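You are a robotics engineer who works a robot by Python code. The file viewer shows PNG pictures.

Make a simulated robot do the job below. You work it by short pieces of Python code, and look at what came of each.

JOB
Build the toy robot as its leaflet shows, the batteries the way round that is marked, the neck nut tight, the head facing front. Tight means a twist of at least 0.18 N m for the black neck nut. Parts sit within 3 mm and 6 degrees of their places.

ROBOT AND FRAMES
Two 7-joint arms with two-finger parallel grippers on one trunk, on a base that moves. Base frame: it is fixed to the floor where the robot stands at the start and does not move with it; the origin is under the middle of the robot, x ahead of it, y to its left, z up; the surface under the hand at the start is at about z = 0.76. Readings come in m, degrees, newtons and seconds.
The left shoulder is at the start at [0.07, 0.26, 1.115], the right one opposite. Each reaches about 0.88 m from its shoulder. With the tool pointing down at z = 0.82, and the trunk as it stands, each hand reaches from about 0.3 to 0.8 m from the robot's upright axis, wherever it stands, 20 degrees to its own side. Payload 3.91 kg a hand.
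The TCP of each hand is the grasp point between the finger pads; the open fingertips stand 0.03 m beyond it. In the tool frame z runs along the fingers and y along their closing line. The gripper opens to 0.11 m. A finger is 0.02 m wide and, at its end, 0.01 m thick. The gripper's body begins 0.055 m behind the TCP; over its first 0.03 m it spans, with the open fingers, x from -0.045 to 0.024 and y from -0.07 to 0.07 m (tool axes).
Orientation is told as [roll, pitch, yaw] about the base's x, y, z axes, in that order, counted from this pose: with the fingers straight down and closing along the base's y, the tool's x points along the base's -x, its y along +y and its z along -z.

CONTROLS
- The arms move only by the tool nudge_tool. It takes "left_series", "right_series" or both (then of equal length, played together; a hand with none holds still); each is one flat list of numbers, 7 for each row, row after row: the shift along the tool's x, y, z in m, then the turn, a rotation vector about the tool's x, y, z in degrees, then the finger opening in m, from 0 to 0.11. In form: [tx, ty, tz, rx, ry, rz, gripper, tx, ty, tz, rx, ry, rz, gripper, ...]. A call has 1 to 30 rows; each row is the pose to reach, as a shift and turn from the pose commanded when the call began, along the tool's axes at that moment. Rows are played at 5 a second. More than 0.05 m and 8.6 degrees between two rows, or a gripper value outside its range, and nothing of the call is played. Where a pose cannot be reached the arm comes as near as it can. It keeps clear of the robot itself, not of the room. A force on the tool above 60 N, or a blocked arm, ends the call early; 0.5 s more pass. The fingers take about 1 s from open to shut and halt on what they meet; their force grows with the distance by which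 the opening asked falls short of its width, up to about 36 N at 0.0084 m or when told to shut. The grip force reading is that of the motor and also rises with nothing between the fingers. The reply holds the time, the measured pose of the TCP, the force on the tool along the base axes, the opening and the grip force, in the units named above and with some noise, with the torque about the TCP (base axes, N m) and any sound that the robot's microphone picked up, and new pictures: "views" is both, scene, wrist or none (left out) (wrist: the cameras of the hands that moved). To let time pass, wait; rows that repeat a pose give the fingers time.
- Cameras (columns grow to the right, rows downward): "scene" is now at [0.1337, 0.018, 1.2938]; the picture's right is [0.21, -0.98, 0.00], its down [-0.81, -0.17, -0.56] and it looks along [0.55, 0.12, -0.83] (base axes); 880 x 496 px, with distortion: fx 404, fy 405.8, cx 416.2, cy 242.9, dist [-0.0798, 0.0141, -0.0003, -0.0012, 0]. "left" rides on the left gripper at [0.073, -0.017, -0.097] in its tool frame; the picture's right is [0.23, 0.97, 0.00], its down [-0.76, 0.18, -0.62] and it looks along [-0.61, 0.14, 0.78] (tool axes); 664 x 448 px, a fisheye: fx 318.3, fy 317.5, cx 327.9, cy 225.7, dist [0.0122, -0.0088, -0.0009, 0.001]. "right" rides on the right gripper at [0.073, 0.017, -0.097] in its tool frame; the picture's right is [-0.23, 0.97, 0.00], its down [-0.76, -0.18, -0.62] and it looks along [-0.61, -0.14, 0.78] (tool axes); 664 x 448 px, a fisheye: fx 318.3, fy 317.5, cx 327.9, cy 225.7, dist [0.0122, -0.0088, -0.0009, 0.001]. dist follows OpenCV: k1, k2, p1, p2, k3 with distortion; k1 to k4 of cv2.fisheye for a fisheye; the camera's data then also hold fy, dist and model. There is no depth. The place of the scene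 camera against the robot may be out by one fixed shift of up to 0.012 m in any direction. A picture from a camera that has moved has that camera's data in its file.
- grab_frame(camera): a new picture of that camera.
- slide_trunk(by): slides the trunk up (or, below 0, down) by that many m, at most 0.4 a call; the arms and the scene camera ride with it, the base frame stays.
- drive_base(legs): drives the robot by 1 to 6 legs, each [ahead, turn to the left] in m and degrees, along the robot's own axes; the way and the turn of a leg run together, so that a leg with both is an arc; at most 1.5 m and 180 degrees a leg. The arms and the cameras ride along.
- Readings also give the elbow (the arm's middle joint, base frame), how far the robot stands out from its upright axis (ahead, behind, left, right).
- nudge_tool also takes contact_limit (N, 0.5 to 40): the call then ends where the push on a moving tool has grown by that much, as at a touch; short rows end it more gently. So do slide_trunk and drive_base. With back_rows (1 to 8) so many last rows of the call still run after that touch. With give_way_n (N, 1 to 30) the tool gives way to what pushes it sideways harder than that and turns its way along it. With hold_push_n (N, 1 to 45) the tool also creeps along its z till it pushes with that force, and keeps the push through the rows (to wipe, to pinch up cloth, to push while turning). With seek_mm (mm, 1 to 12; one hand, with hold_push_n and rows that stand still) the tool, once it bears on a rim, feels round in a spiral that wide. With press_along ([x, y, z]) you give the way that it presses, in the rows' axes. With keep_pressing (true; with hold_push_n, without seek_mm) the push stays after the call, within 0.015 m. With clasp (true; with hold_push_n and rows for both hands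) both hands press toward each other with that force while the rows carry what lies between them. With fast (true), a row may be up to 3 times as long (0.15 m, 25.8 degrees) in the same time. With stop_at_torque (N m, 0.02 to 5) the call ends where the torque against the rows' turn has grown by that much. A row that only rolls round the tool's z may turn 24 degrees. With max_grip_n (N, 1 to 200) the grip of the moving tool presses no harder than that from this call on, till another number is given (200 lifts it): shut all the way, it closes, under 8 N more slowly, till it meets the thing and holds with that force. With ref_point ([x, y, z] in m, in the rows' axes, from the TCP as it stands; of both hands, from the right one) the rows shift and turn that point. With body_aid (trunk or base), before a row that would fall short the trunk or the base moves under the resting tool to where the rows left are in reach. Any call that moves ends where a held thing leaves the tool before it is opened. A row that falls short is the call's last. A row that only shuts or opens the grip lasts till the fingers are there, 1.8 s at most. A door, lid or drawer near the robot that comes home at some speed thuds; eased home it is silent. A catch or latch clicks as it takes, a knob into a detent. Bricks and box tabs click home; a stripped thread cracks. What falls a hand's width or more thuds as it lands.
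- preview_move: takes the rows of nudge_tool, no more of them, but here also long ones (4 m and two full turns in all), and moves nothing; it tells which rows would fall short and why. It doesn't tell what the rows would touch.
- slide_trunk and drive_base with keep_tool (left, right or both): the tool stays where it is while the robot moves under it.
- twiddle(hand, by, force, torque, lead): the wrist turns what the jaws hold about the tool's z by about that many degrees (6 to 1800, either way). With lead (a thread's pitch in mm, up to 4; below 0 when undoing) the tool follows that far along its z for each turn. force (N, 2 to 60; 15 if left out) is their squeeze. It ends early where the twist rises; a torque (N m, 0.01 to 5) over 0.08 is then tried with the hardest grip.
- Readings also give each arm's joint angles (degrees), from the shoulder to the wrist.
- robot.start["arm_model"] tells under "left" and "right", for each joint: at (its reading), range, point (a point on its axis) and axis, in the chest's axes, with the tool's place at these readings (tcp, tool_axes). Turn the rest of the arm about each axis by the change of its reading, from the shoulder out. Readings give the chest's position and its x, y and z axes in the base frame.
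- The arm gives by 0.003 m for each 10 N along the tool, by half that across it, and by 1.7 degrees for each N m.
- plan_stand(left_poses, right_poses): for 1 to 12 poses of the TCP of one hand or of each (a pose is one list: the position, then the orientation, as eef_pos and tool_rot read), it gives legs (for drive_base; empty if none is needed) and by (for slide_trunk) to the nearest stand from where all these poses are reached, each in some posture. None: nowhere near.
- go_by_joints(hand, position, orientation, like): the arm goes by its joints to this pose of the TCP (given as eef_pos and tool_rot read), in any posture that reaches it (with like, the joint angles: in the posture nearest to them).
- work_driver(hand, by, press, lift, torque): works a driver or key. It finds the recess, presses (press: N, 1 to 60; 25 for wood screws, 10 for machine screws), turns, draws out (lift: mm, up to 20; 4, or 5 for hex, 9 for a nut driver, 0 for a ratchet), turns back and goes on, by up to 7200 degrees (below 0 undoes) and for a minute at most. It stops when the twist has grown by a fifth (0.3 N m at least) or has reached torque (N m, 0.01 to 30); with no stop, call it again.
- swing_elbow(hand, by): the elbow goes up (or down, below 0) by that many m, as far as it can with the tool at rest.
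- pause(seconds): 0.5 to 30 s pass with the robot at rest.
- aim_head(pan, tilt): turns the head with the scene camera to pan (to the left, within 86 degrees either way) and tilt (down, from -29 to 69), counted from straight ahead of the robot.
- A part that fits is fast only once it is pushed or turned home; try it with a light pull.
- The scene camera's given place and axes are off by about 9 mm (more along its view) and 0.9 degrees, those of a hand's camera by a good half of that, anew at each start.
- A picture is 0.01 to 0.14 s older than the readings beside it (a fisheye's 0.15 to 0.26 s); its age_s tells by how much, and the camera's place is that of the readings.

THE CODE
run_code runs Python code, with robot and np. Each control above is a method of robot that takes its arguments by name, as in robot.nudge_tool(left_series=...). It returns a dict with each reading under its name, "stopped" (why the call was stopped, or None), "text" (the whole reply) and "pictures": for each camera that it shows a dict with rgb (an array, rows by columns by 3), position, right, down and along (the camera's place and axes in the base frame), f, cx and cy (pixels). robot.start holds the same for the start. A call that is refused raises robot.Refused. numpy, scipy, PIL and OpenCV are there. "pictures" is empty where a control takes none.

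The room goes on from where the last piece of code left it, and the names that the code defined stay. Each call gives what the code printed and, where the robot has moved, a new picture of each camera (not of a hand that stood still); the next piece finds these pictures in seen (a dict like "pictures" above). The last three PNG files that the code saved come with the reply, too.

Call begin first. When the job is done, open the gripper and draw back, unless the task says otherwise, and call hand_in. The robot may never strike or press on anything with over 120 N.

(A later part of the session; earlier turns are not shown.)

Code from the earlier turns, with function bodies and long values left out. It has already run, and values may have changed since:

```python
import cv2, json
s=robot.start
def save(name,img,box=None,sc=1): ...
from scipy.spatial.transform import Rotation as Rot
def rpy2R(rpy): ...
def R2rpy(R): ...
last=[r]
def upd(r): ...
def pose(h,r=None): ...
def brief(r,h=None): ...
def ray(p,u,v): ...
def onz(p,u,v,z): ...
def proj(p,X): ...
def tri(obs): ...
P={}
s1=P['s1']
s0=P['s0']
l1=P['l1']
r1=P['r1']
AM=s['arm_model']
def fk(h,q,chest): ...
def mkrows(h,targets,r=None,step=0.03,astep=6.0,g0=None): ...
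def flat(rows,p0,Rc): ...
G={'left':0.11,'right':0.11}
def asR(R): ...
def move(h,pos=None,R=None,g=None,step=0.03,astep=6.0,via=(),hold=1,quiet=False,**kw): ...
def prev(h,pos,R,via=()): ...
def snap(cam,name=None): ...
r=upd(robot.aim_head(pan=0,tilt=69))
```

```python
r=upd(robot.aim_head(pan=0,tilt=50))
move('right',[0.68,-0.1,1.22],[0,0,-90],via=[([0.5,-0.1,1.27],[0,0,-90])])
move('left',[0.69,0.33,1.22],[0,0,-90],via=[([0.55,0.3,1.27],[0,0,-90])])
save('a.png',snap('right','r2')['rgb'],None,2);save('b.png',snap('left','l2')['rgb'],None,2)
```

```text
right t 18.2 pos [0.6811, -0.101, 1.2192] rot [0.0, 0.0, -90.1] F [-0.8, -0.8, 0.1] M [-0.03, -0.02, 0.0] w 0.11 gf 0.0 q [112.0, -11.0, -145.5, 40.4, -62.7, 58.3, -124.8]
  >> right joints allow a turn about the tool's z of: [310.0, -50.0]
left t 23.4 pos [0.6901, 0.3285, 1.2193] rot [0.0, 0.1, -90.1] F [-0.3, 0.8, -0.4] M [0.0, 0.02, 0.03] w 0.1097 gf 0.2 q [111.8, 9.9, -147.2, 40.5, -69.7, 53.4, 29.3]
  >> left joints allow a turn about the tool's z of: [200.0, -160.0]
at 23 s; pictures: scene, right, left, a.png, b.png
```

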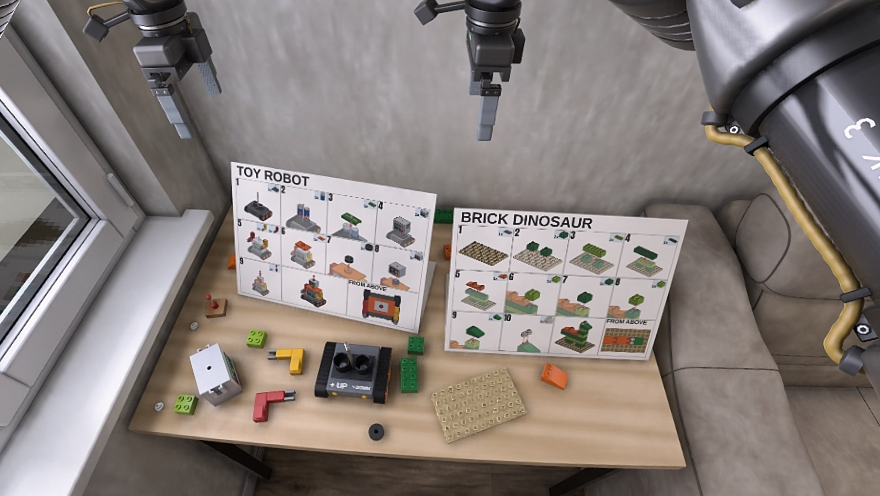

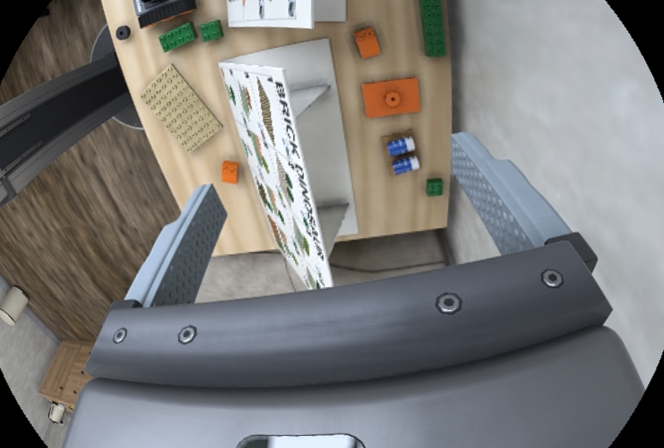

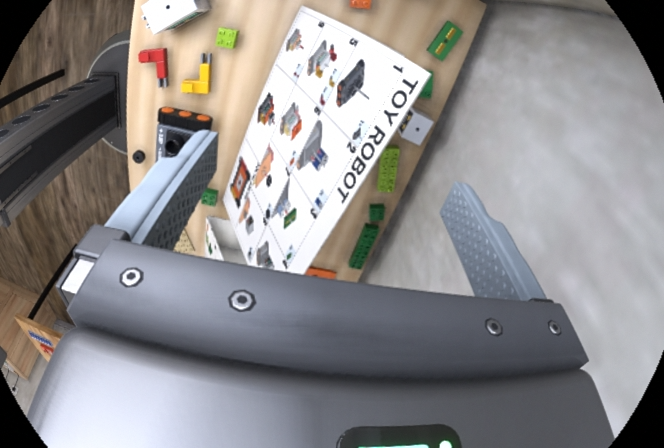

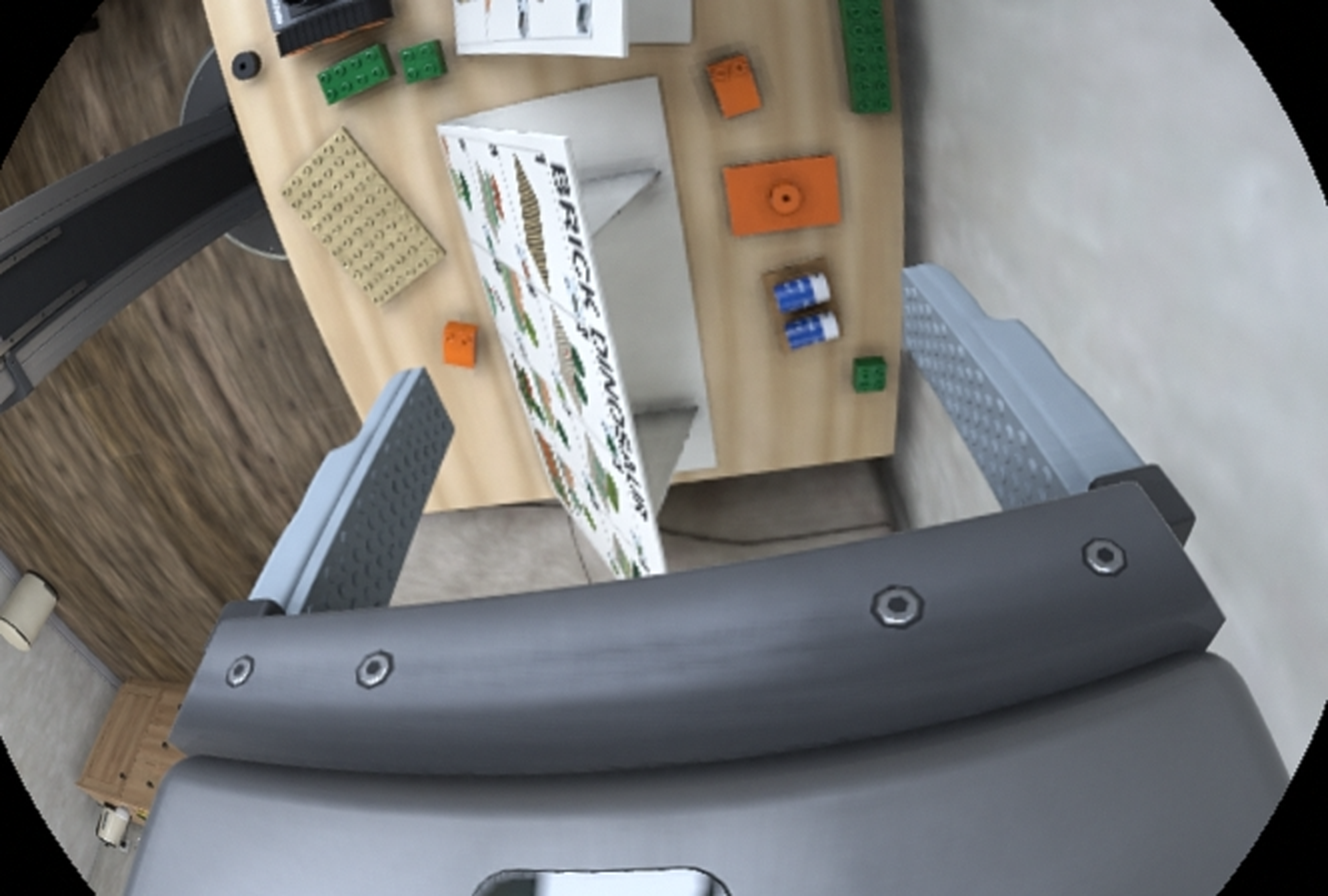

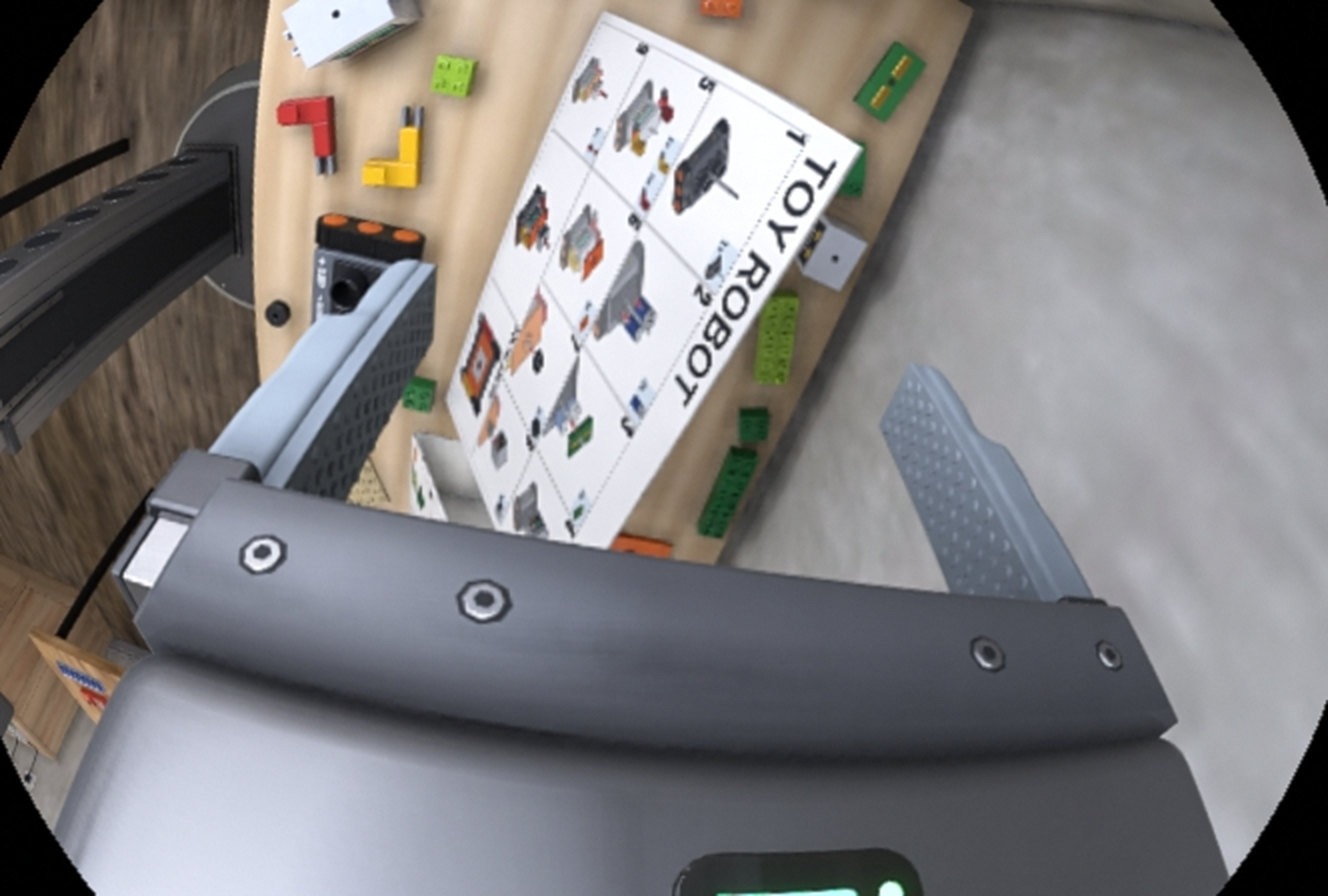

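```python
import time
r2=P['r2'];l2=P['l2']
for n,(u,v) in dict(plate=(392,97),bat1=(392,147),bat2=(397,167),wall1=(451,20),wall2=(446,227),footL=(329,38),footR=(358,233),toyfoot=(346,21),nut=(123,33)).items(): print(n,onz(r2,u,v,0.76))
for n,(u,v) in dict(bridge=(444,40),head=(410,125),corner=(486,5),wall=(360,280),nut=(139,157),green=(422,85),lime=(388,168)).items(): print(n,onz(l2,u,v,0.76))
print(tri([(r2,123,33),(l2,139,157)]))
print('toyTL',tri([(l2,431,73),(l1,370,243)]))
print('toyTR',tri([(r2,313,27),(r1,370,235)]))
print('dinoTL',tri([(r2,285,68),(r1,344,219)]))
save('a.png',l2['rgb'],(340,0,500,160),6)
save('b.png',r2['rgb'],(340,50,470,200),6)
```

```text
plate [ 0.7745 -0.1969  0.76  ]
bat1 [ 0.7604 -0.2963  0.76  ]
bat2 [ 0.7648 -0.3421  0.76  ]
wall1 [ 0.9003 -0.0707  0.76  ]
wall2 [ 0.8656 -0.5239  0.76  ]
footL [ 0.6887 -0.0709  0.76  ]
footR [ 0.6586 -0.4933  0.76  ]
toyfoot [ 0.7225 -0.0479  0.76  ]
nut [0.333  0.0722 0.76  ]
bridge [0.8745 0.4138 0.76  ]
head [0.8682 0.2412 0.76  ]
corner [0.9275 0.5066 0.76  ]
wall [ 0.8978 -0.1875  0.76  ]
nut [0.3347 0.0633 0.76  ]
green [0.8636 0.3216 0.76  ]
lime [0.8569 0.1423 0.76  ]
(array([0.3411, 0.0702, 0.7716]), [0.5, 0.5])
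toyTL (array([0.7776, 0.3761, 1.0151]), [3.8, 3.8])
toyTR (array([ 0.6817, -0.0368,  1.0224]), [0.8, 0.8])
dinoTL (array([ 0.6474, -0.0681,  1.0187]), [0.9, 0.9])
at 23 s; pictures: a.png, b.png
```

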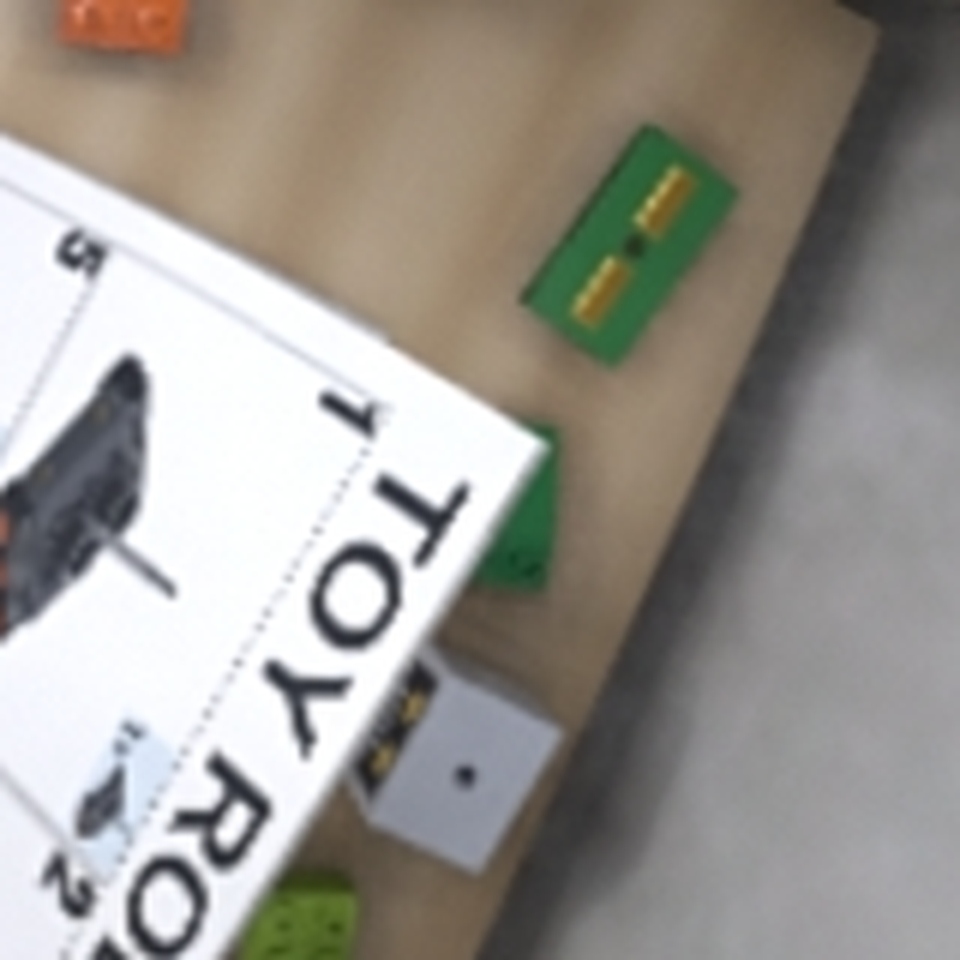

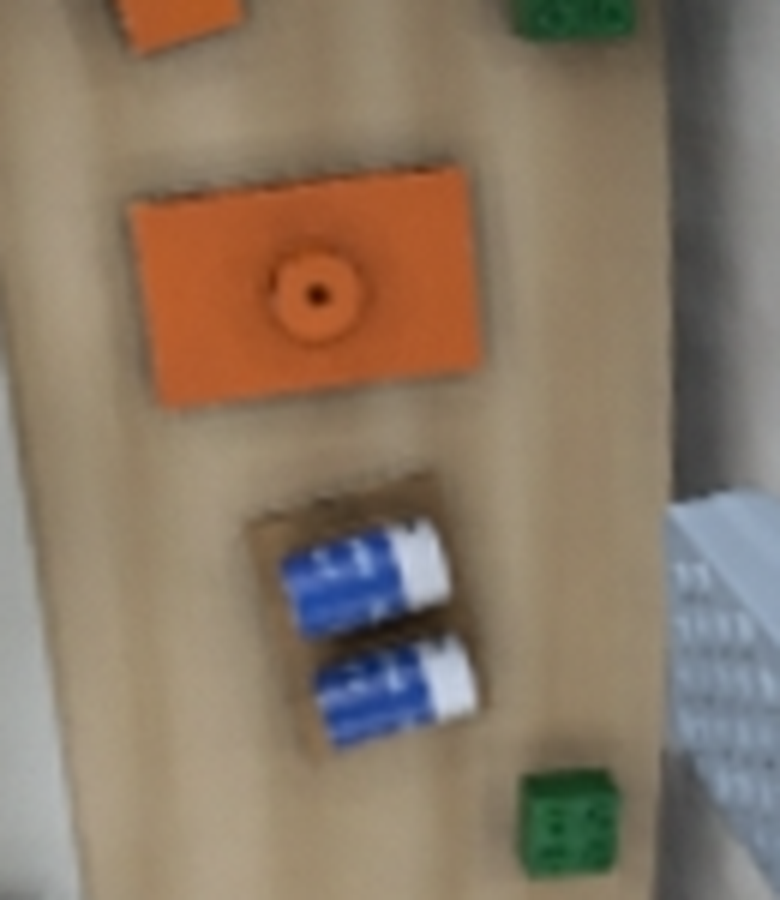

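```python
from scipy.optimize import least_squares
LIM=np.array(AM['left']['range'],float)
def ikstep(h,q,pos,R,chest,iters=60,margin=0):
    q=np.array(q,float)
    for it in range(iters):
        t,Rc,pts,ax=fk(h,q,chest)
        e=np.r_[pos-t,0.2*Rot.from_matrix(R@Rc.T).as_rotvec()]
        if np.linalg.norm(e)<2e-4: return q,True
        J=np.r_[np.cross(ax,t-pts).T,0.2*ax.T]
        free=np.ones(7,bool)
        for k in range(3):
            Jf=J*free
            dq=np.degrees(Jf.T@np.linalg.solve(Jf@Jf.T+1e-4*np.eye(6),e))
            bad=((q<=LIM[:,0]+margin+1e-6)&(dq<0))|((q>=LIM[:,1]-margin-1e-6)&(dq>0))
            if not (bad&free).any(): break
            free&=~bad
        m=np.abs(dq).max()
        if m>20: dq*=20/m
        q=np.clip(q+dq,LIM[:,0]+margin,LIM[:,1]-margin)
    return q,False
rng=np.random.default_rng(0)
def iks(h,pos,R,chest,n=40,margin=3):
    out=[];pos=np.array(pos,float);R=asR(R);chest=np.array(chest,float)
    for i in range(n):
        q,ok=ikstep(h,rng.uniform(LIM[:,0],LIM[:,1]),pos,R,chest,margin=margin)
        if ok:
            pts=fk(h,q,chest)[2]
            out.append((float(np.minimum(q-LIM[:,0],LIM[:,1]-q).min()),q,pts))
    out.sort(key=lambda a:-a[0]);return out
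def showik(h,pos,R,chest,n=40,k=8):
    o=iks(h,pos,R,chest,n);print(h,pos,R if np.size(R)==3 else R2rpy(R),len(o))
    for m,q,pts in o[:k]: print('  m%.0f'%m,q.round(0),'elb',pts[3].round(2),'w5',pts[4].round(2),'w6',pts[5].round(2))
t0=time.time()
showik('right',[0.44,0.11,0.9],[0,0,-180],[0,0,1.115],k=12)
showik('left',[0.44,0.11,0.9],[0,0,-90],[0,0,1.115],k=12)
showik('right',[0.77,-0.3,0.79],[0,0,-90],[0.2,0,1.2],k=12)
showik('left',[0.87,0.41,0.79],[0,0,-90],[0.2,0,1.15],k=12)
print(time.time()-t0)
```

```text
right [0.44, 0.11, 0.9] [0, 0, -180] 3
  m5 [ 112.  -18. -109.   86.  -66.   23.   14.] elb [ 0.4  -0.12  1.24] w5 [0.41 0.1  1.16] w6 [0.44 0.11 1.09]
  m5 [ 113.  -18. -111.   86.  -63.   24.   16.] elb [ 0.4  -0.12  1.24] w5 [0.41 0.1  1.16] w6 [0.44 0.11 1.09]
  m3 [ 120.  -20. -119.   88.  -50.   29.   21.] elb [ 0.38 -0.11  1.27] w5 [0.41 0.1  1.16] w6 [0.44 0.11 1.09]
left [0.44, 0.11, 0.9] [0, 0, -90] 11
  m24 [ 120.   12. -123.  119.  -53.   14.  103.] elb [0.4  0.31 1.29] w5 [0.42 0.11 1.17] w6 [0.44 0.11 1.09]
  m21 [ 115.   14. -114.  119.  -63.   13.  102.] elb [0.41 0.33 1.26] w5 [0.42 0.11 1.17] w6 [0.44 0.11 1.09]
  m12 [ 109.   16. -106.  118.  -72.   11.  101.] elb [0.42 0.34 1.23] w5 [0.42 0.11 1.17] w6 [0.44 0.11 1.09]
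  m11 [ 109.   17. -105.  118.  -73.   11.  101.] elb [0.42 0.34 1.23] w5 [0.43 0.11 1.17] w6 [0.44 0.11 1.09]
  m11 [ 109.   17. -105.  118.  -73.   11.  101.] elb [0.42 0.34 1.23] w5 [0.43 0.11 1.17] w6 [0.44 0.11 1.09]
  m6 [ 106.   17. -101.  118.  -78.   10.  100.] elb [0.43 0.34 1.21] w5 [0.43 0.11 1.17] w6 [0.44 0.11 1.09]
  m4 [ 132.    1. -143.  120.  -29.   17.  107.] elb [0.37 0.25 1.35] w5 [0.42 0.12 1.16] w6 [0.44 0.11 1.09]
  m4 [104.  17. -99. 118. -80.  10. 100.] elb [0.43 0.34 1.2 ] w5 [0.43 0.11 1.17] w6 [0.44 0.11 1.09]
  m4 [104.  17. -98. 118. -80.  10. 100.] elb [0.43 0.34 1.2 ] w5 [0.43 0.11 1.17] w6 [0.44 0.11 1.09]
  m3 [104.  17. -98. 118. -81.  10. 100.] elb [0.43 0.34 1.2 ] w5 [0.43 0.11 1.17] w6 [0.44 0.11 1.09]
  m3 [103.  18. -98. 118. -81.  10. 100.] elb [0.43 0.34 1.2 ] w5 [0.43 0.11 1.17] w6 [0.44 0.11 1.09]
right [0.77, -0.3, 0.79] [0, 0, -90] 13
  m25 [  88.   30. -121.   80.  -59.    4. -129.] elb [ 0.61 -0.43  1.17] w5 [ 0.77 -0.3   1.06] w6 [ 0.77 -0.3   0.98]
  m8 [  76.   33.  -93.   75.  -76.   -9. -139.] elb [ 0.59 -0.44  1.12] w5 [ 0.78 -0.31  1.06] w6 [ 0.77 -0.3   0.98]
  m7 [  96.   25. -140.   83.  -44.   11. -120.] elb [ 0.62 -0.4   1.21] w5 [ 0.76 -0.29  1.06] w6 [ 0.77 -0.3   0.98]
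  m6 [  97.   24. -141.   83.  -43.   11. -119.] elb [ 0.62 -0.4   1.22] w5 [ 0.76 -0.29  1.06] w6 [ 0.77 -0.3   0.98]
  m4 [  73.   33.  -87.   74.  -80.  -12. -141.] elb [ 0.59 -0.44  1.1 ] w5 [ 0.78 -0.31  1.06] w6 [ 0.77 -0.3   0.98]
  m4 [ 92. -19. 128.  81.  53.   7. -64.] elb [ 0.64 -0.16  1.19] w5 [ 0.76 -0.3   1.06] w6 [ 0.77 -0.3   0.98]
  m4 [ 91. -19. 127.  81.  54.   7. -63.] elb [ 0.64 -0.16  1.19] w5 [ 0.76 -0.3   1.06] w6 [ 0.77 -0.3   0.98]
  m4 [  72.   33.  -86.   73.  -80.  -13. -141.] elb [ 0.59 -0.44  1.1 ] w5 [ 0.78 -0.31  1.06] w6 [ 0.77 -0.3   0.98]
  m3 [ 91. -20. 126.  80.  55.   6. -63.] elb [ 0.63 -0.16  1.19] w5 [ 0.76 -0.3   1.06] w6 [ 0.77 -0.3   0.98]
  m3 [ 91. -20. 125.  80.  55.   6. -62.] elb [ 0.63 -0.16  1.19] w5 [ 0.76 -0.3   1.06] w6 [ 0.77 -0.3   0.98]
  m3 [ 98. -14. 144.  83.  39.  13. -72.] elb [ 0.64 -0.19  1.23] w5 [ 0.75 -0.31  1.06] w6 [ 0.77 -0.3   0.98]
  m3 [  98.   23. -144.   83.  -40.   12. -118.] elb [ 0.63 -0.39  1.22] w5 [ 0.76 -0.29  1.06] w6 [ 0.77 -0.3   0.98]
left [0.87, 0.41, 0.79] [0, 0, -90] 13
  m14 [  89.   21. -133.   35.  -60.   34.   24.] elb [0.63 0.37 1.12] w5 [0.85 0.37 1.04] w6 [0.87 0.41 0.98]
  m13 [ 84.  12. 126.  18.  71.  31. 143.] elb [0.63 0.36 1.09] w5 [0.85 0.44 1.05] w6 [0.87 0.41 0.98]
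  m13 [ 84.  12. 126.  18.  71.  31. 143.] elb [0.63 0.36 1.09] w5 [0.85 0.44 1.05] w6 [0.87 0.41 0.98]
  m12 [  84.   16. -123.   18.  -72.   31.    9.] elb [0.64 0.34 1.09] w5 [0.86 0.37 1.05] w6 [0.87 0.41 0.98]
  m11 [  50.   11.    6.   54.   10. -104. -112.] elb [0.57 0.33 0.93] w5 [0.8  0.38 0.96] w6 [0.87 0.41 0.98]
  m11 [  50.   11.    9.   54.   -0. -104. -104.] elb [0.57 0.34 0.93] w5 [0.8  0.39 0.96] w6 [0.87 0.41 0.98]
  m10 [  50.   11.   10.   54.   -4. -105. -101.] elb [0.57 0.34 0.93] w5 [0.8  0.4  0.96] w6 [0.87 0.41 0.98]
  m6 [  91.   21. -141.   41.  -53.   37.   32.] elb [0.63 0.38 1.14] w5 [0.85 0.37 1.04] w6 [0.87 0.41 0.98]
  m4 [ 92.   7. 143.  43.  49.  38. 117.] elb [0.64 0.33 1.14] w5 [0.83 0.43 1.04] w6 [0.87 0.41 0.98]
  m3 [  93.   21. -144.   43.  -49.   38.   35.] elb [0.63 0.38 1.14] w5 [0.84 0.37 1.04] w6 [0.87 0.41 0.98]
  m3 [  93.   21. -144.   43.  -49.   38.   35.] elb [0.63 0.38 1.14] w5 [0.84 0.37 1.04] w6 [0.87 0.41 0.98]
  m3 [ 75.  20. -25.   5. -71. -59. -34.] elb [0.62 0.38 1.09] w5 [0.83 0.46 1.02] w6 [0.87 0.41 0.98]
9.457965612411499
at 23 s; pictures: none, as the robot has not moved
```

```python
move('right',[0.42,-0.25,1.25],[0,0,-90])
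move('left',[0.46,0.25,1.25],[0,0,-25],via=[([0.5,0.28,1.25],[0,0,-90])])
r=upd(robot.slide_trunk(by=-0.15)); brief(r)
def campose(h,cpos,R):
    R=asR(R); off=np.array([0.073,-0.017 if h=='left' else 0.017,-0.097])
    return np.array(cpos)-R@off
# leaflet plane
BL=np.array([0.625,0.40,0.765]);BR=np.array([0.535,0.0,0.765]);TL=np.array([0.775,0.376,1.02]);TR=np.array([0.682,-0.037,1.02])
nrm=np.cross(BR-BL,TL-BL);nrm/=np.linalg.norm(nrm);print(nrm)
Rv=rpy2R([0,-22,-20])
for a,b in [(0.25,0.75),(0.7,0.75),(0.7,0.35),(0.25,0.35)]:
    X=BL+(BR-BL)*a+(TL-BL)*b
    c=X+nrm*0.2+np.array([0,0,0.03]);t=campose('left',c,Rv);tip=t+Rv[:,2]*0.03
    print(c,t,[(tip+Rv[:,1]*k*0.065-BL)@nrm for k in(-1,1)])
    prev('left',t,Rv)
```

```text
right t 26.4 pos [0.419, -0.2507, 1.2503] rot [0.0, 0.0, -90.1] F [-0.9, 0.4, 0.8] M [0.01, -0.02, -0.03] w 0.11 gf 0.0 q [132.6, 36.8, -117.3, 128.6, -69.2, 25.9, -91.5]
  >> right joints allow a turn about the tool's z of: [260.0, -80.0]
left t 30.4 pos [0.4593, 0.2511, 1.2504] rot [0.1, -0.1, -24.7] F [0.8, 0.0, -0.2] M [0.0, 0.0, 0.01] w 0.1097 gf 0.0 q [129.8, 34.8, -117.6, 119.3, -71.6, 26.1, 146.2]
  >> left joints allow a turn about the tool's z of: [320.0, -20.0]
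left t 32.8 pos [0.4597, 0.2525, 1.1012] rot [0.2, -0.1, -24.8] F [-0.3, -0.5, -0.3] M [-0.01, 0.03, -0.02] w 0.1097 gf 0.0 q [130.4, 34.5, -118.9, 119.4, -70.4, 26.1, 146.2]
right t 32.8 pos [0.418, -0.2515, 1.1015] rot [0.0, 0.0, -90.1] F [-0.1, 1.6, -0.4] M [0.02, 0.02, -0.03] w 0.11 gf 0.0 q [132.8, 36.8, -117.6, 128.6, -68.9, 25.9, -91.5]
[-0.8386  0.1887  0.511 ]
[0.5473 0.3197 1.0885] [0.6508 0.3001 1.0259] [np.float64(0.07612192500294132), np.float64(0.06188553147283081)]
every row is in reach
[0.5068 0.1397 1.0885] [0.6103 0.1201 1.0259] [np.float64(0.07612192500294132), np.float64(0.0618855314728308)]
every row is in reach
[0.4468 0.1493 0.9865] [0.5503 0.1297 0.9239] [np.float64(0.0761219250029413), np.float64(0.061885531472830796)]
every row is in reach
[0.4873 0.3293 0.9865] [0.5908 0.3097 0.9239] [np.float64(0.0761219250029413), np.float64(0.061885531472830796)]
every row is in reach
at 33 s; pictures: scene, right, left
```

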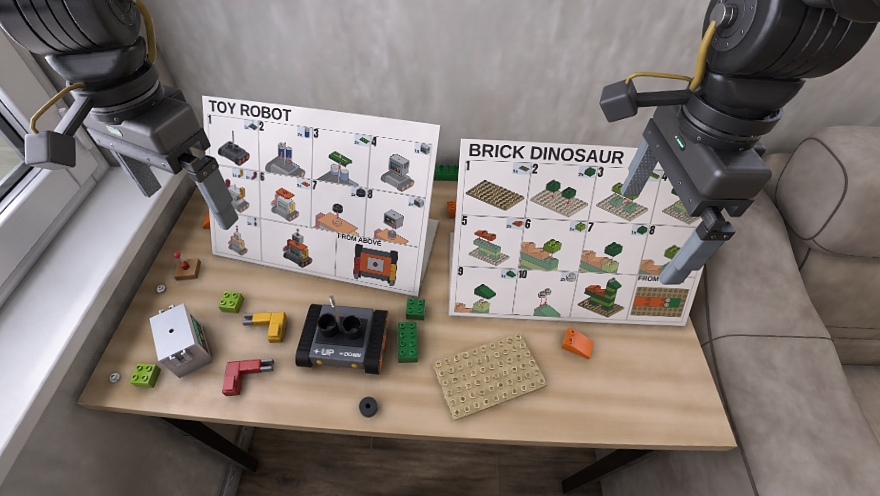

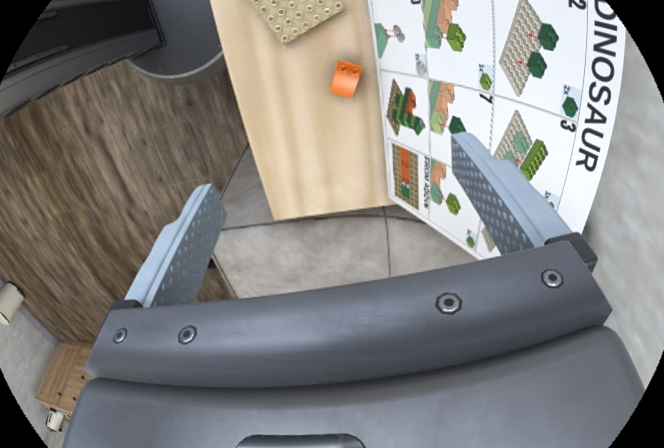

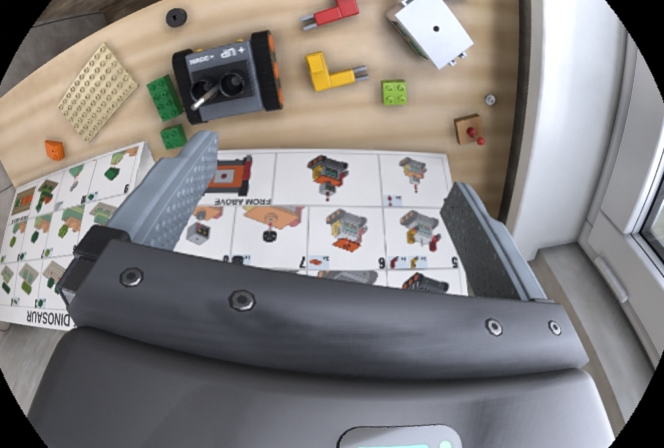

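```python
Rv=rpy2R([0,-30,-20])
CAL={'left':[],'right':[]}
def csnap(h,name):
    r=robot.grab_frame(camera=h);p=r['pictures'][h]
    rr=r if h+'_eef_pos' in r else last[0]
    p['tcp'],p['R']=pose(h,rr);p['hand']=h;P[name]=p;return p
def rectify(p,O,ex,ey,w,hh,res):
    xs=np.arange(0,w,res);ys=np.arange(0,hh,res)
    X=O+xs[None,:,None]*ex+ys[:,None,None]*ey
    uv=proj(p,X.reshape(-1,3)).reshape(len(ys),len(xs),2).astype(np.float32)
    return cv2.remap(p['rgb'],uv[...,0],uv[...,1],cv2.INTER_CUBIC)
ex=(BR-BL)/np.linalg.norm(BR-BL);ey=np.cross(ex,nrm)
print(ey)
for i,(a,b) in enumerate([(0.25,0.75),(0.7,0.75),(0.7,0.4),(0.25,0.4)]):
    X=BL+(BR-BL)*a+(TL-BL)*b
    c=X+nrm*0.19+np.array([0,0,0.04]);t=campose('left',c,Rv)
    r=move('left',t,Rv,hold=3)
    if r['stopped']: break
    csnap('left','lf%d'%i);CAL['left'].append('lf%d'%i)
print(robot.grab_frame(camera='left').keys())
O=BL-ey*0.30
save('a.png',rectify(P['lf0'],O,ex,ey,0.25,0.2,0.0002))
save('b.png',rectify(P['lf1'],O+ex*0.17,ex,ey,0.25,0.2,0.0002))
save('c.png',rectify(P['lf3'],O+ey*0.11,ex,ey,0.25,0.2,0.0002))
```

```text
[-0.4986  0.1122 -0.8596]
left t 35.3 pos [0.6665, 0.2941, 1.0459] rot [0.0, -29.6, -20.3] F [0.2, -0.1, -0.6] M [-0.01, 0.01, -0.03] w 0.1097 gf 0.0 q [114.3, 39.0, -121.8, 92.2, -48.1, 1.8, 124.7]
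  >> left joints allow a turn about the tool's z of: [300.0, -50.0]
left t 37.4 pos [0.6277, 0.1165, 1.0458] rot [-0.4, -30.3, -19.6] F [0.2, 0.2, -0.1] M [-0.02, -0.01, 0.0] w 0.1097 gf 0.2 q [113.1, 20.6, -114.9, 100.0, -54.3, -7.5, 149.8]
  >> left joints allow a turn about the tool's z of: [330.0, -30.0]
left t 39.1 pos [0.5718, 0.124, 0.9559] rot [0.1, -30.1, -19.9] F [0.4, -0.6, 0.0] M [0.0, -0.01, 0.02] w 0.1097 gf 0.1 q [105.7, 22.0, -119.1, 111.3, -51.4, -22.2, 155.2]
  >> left joints allow a turn about the tool's z of: [330.0, -20.0]
left t 41.1 pos [0.6147, 0.3031, 0.9573] rot [0.2, -30.0, -20.4] F [0.1, -1.0, -0.3] M [0.03, -0.01, 0.02] w 0.1097 gf 0.1 q [106.7, 45.4, -123.2, 103.3, -42.4, -11.0, 124.4]
  >> left joints allow a turn about the tool's z of: [300.0, -50.0]
dict_keys(['stopped', 'text', 'taken', 'pictures'])
at 41 s; pictures: scene, left, a.png, b.png, c.png
```

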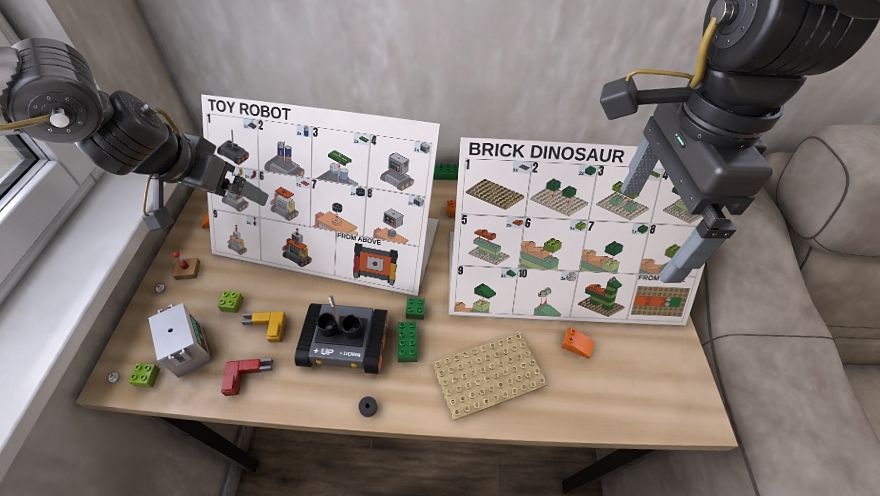

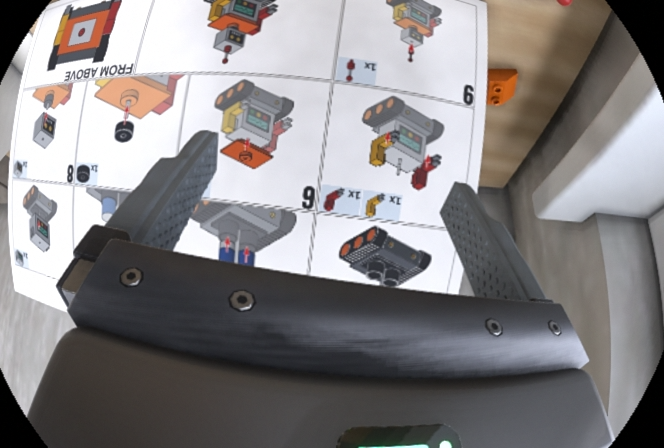

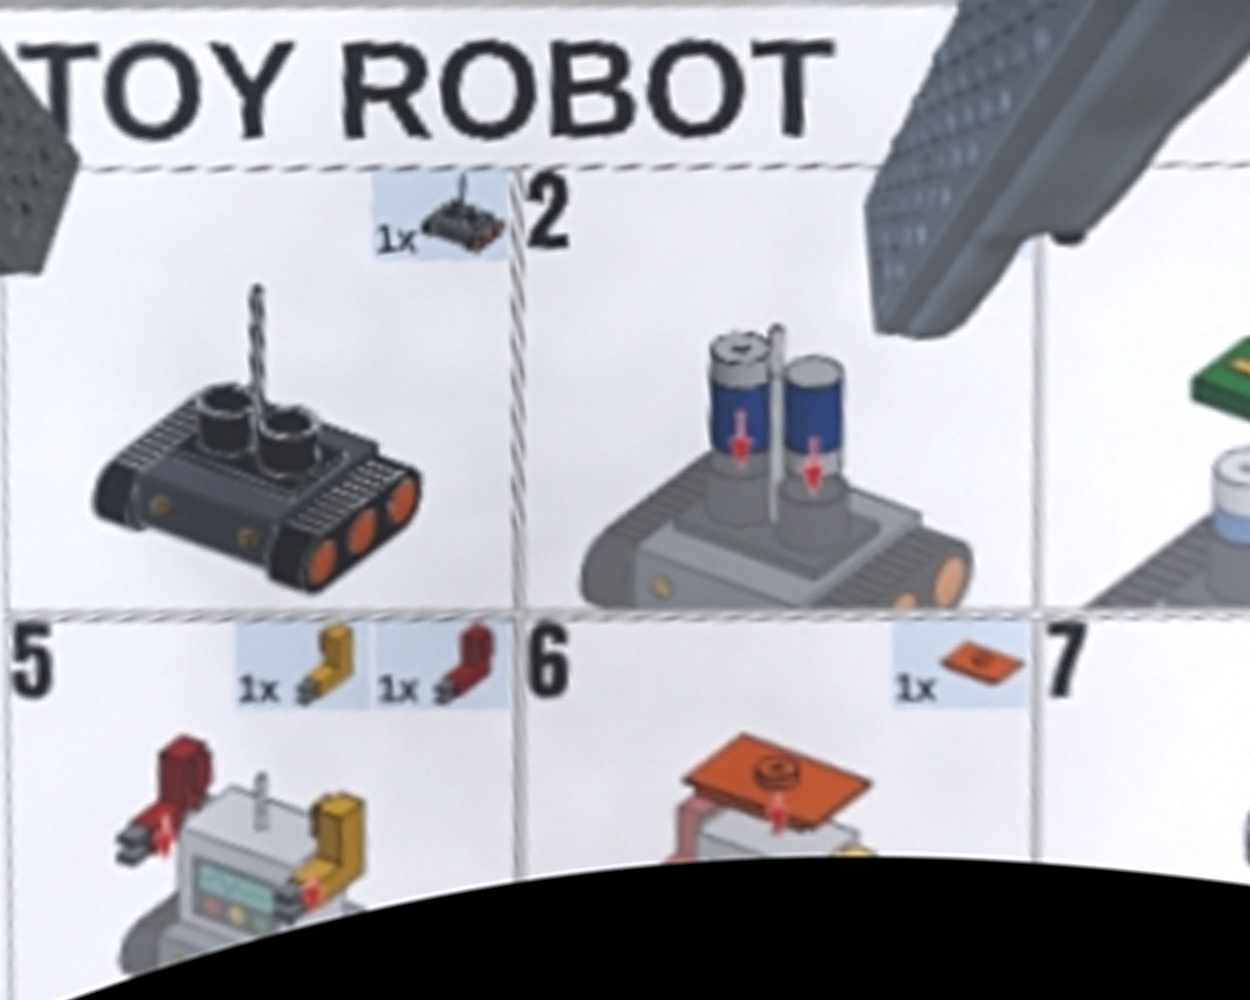

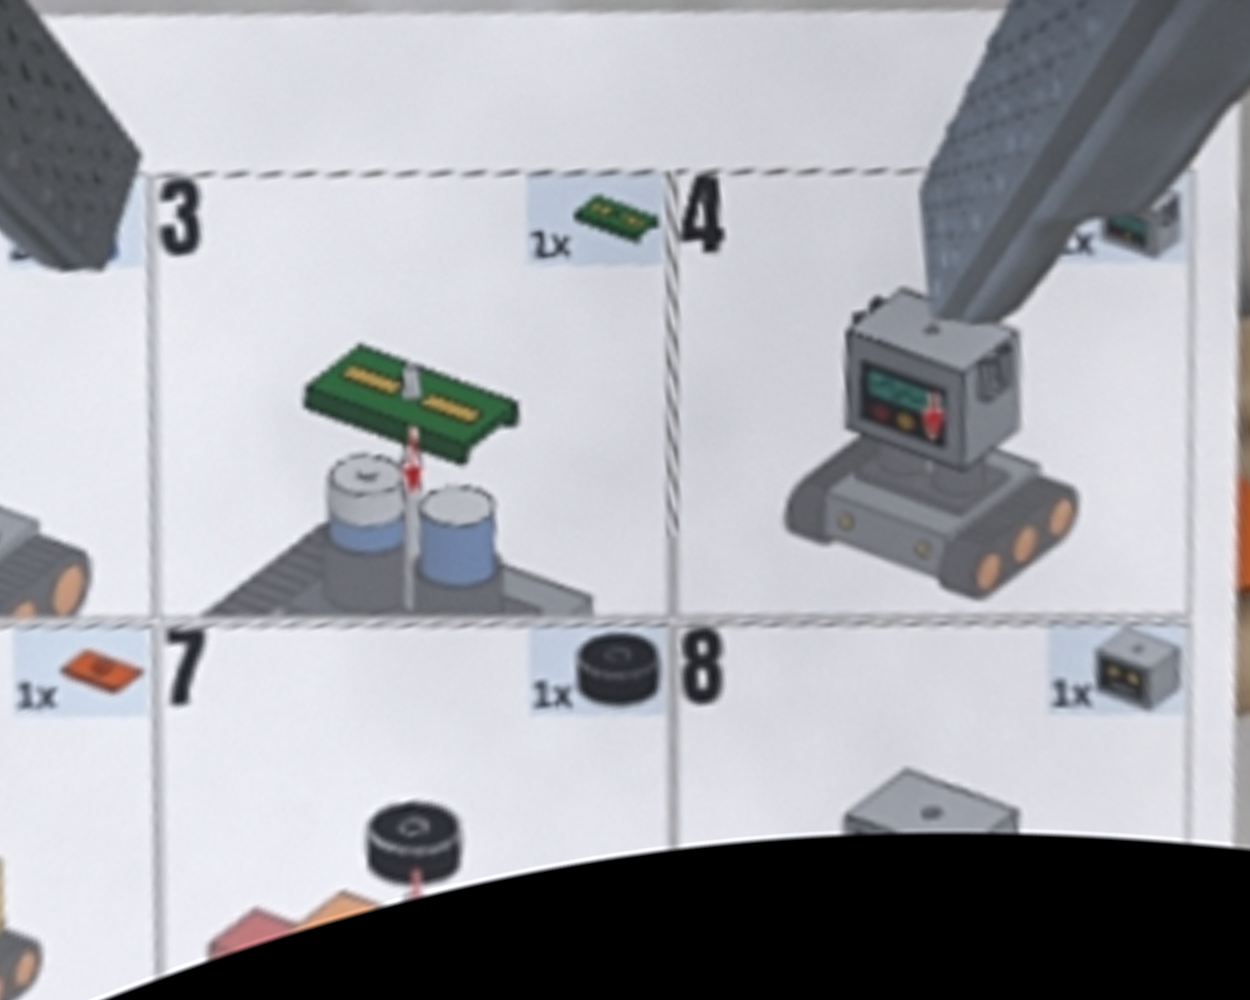

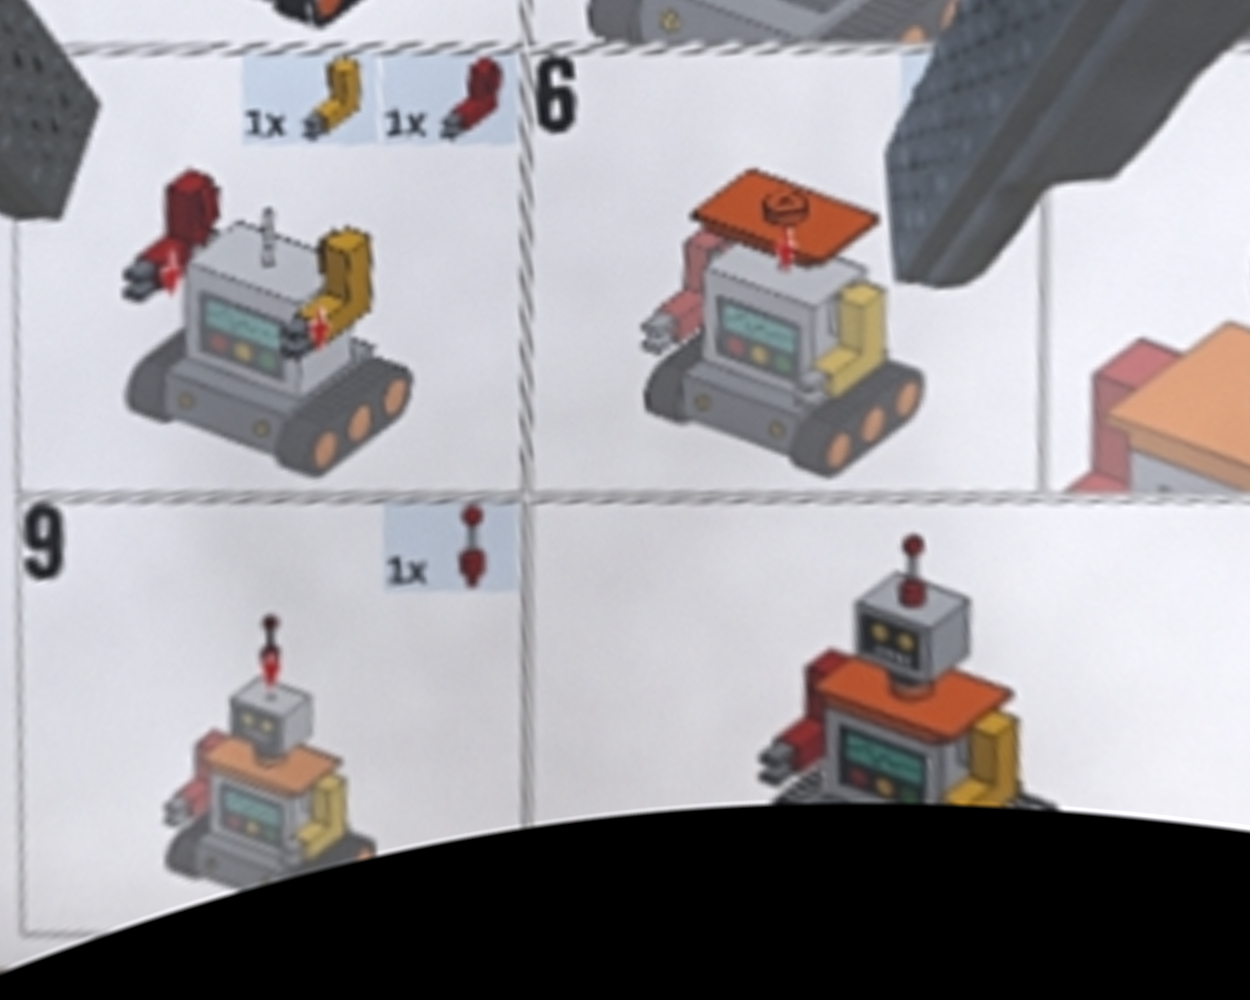

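```python
print(last[0]['left_elbow'])
save('a.png',rectify(P['lf2'],O+ey*0.11+ex*0.17,ex,ey,0.25,0.2,0.0002))
views=[([0.52,0.33,0.98],[0,0,-25]),([0.47,0.36,0.96],[0,15,-25]),([0.46,0.28,0.96],[0,10,-90]),([0.46,0.16,0.98],[0,10,-30])]
for i,(t,R) in enumerate(views):
    r=move('left',t,R,hold=3);print(r['left_elbow'])
    if r['stopped']: break
    csnap('left','lv%d'%i);CAL['left'].append('lv%d'%i)
save('b.png',P['lv1']['rgb'],None,2);save('c.png',P['lv2']['rgb'],None,2)
```

```text
[0.3491, 0.5139, 1.2796]
left t 43.0 pos [0.5209, 0.3302, 0.9807] rot [0.1, 0.1, -24.7] F [-0.8, -0.1, -0.6] M [0.01, -0.03, 0.03] w 0.1097 gf 0.0 q [115.5, 39.6, -126.5, 104.3, -66.5, 14.0, 126.6]
  >> left joints allow a turn about the tool's z of: [300.0, -50.0]
[0.3564, 0.4824, 1.3321]
left t 44.3 pos [0.4684, 0.3587, 0.9599] rot [-0.3, 15.1, -25.4] F [-0.5, 0.2, -0.3] M [0.01, -0.01, -0.01] w 0.1097 gf 0.0 q [113.5, 37.3, -130.9, 103.5, -73.2, 21.1, 123.6]
  >> left joints allow a turn about the tool's z of: [300.0, -50.0]
[0.3681, 0.471, 1.3261]
left t 47.2 pos [0.4607, 0.2806, 0.9578] rot [0.1, 10.1, -89.9] F [-0.1, -0.3, -0.2] M [0.03, -0.02, -0.04] w 0.1097 gf 0.0 q [115.5, 28.8, -129.7, 119.2, -66.5, 6.1, 83.7]
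  >> left joints allow a turn about the tool's z of: [250.0, -90.0]
[0.3876, 0.422, 1.3459]
left t 49.9 pos [0.4581, 0.1605, 0.9816] rot [-0.2, 9.9, -29.8] F [0.1, -0.7, 0.0] M [0.0, 0.01, 0.01] w 0.1097 gf 0.0 q [111.4, 17.4, -117.3, 109.6, -69.0, 21.1, 148.9]
  >> left joints allow a turn about the tool's z of: [320.0, -20.0]
[0.4219, 0.3485, 1.3349]
at 50 s; pictures: scene, left, a.png, b.png, c.png
```

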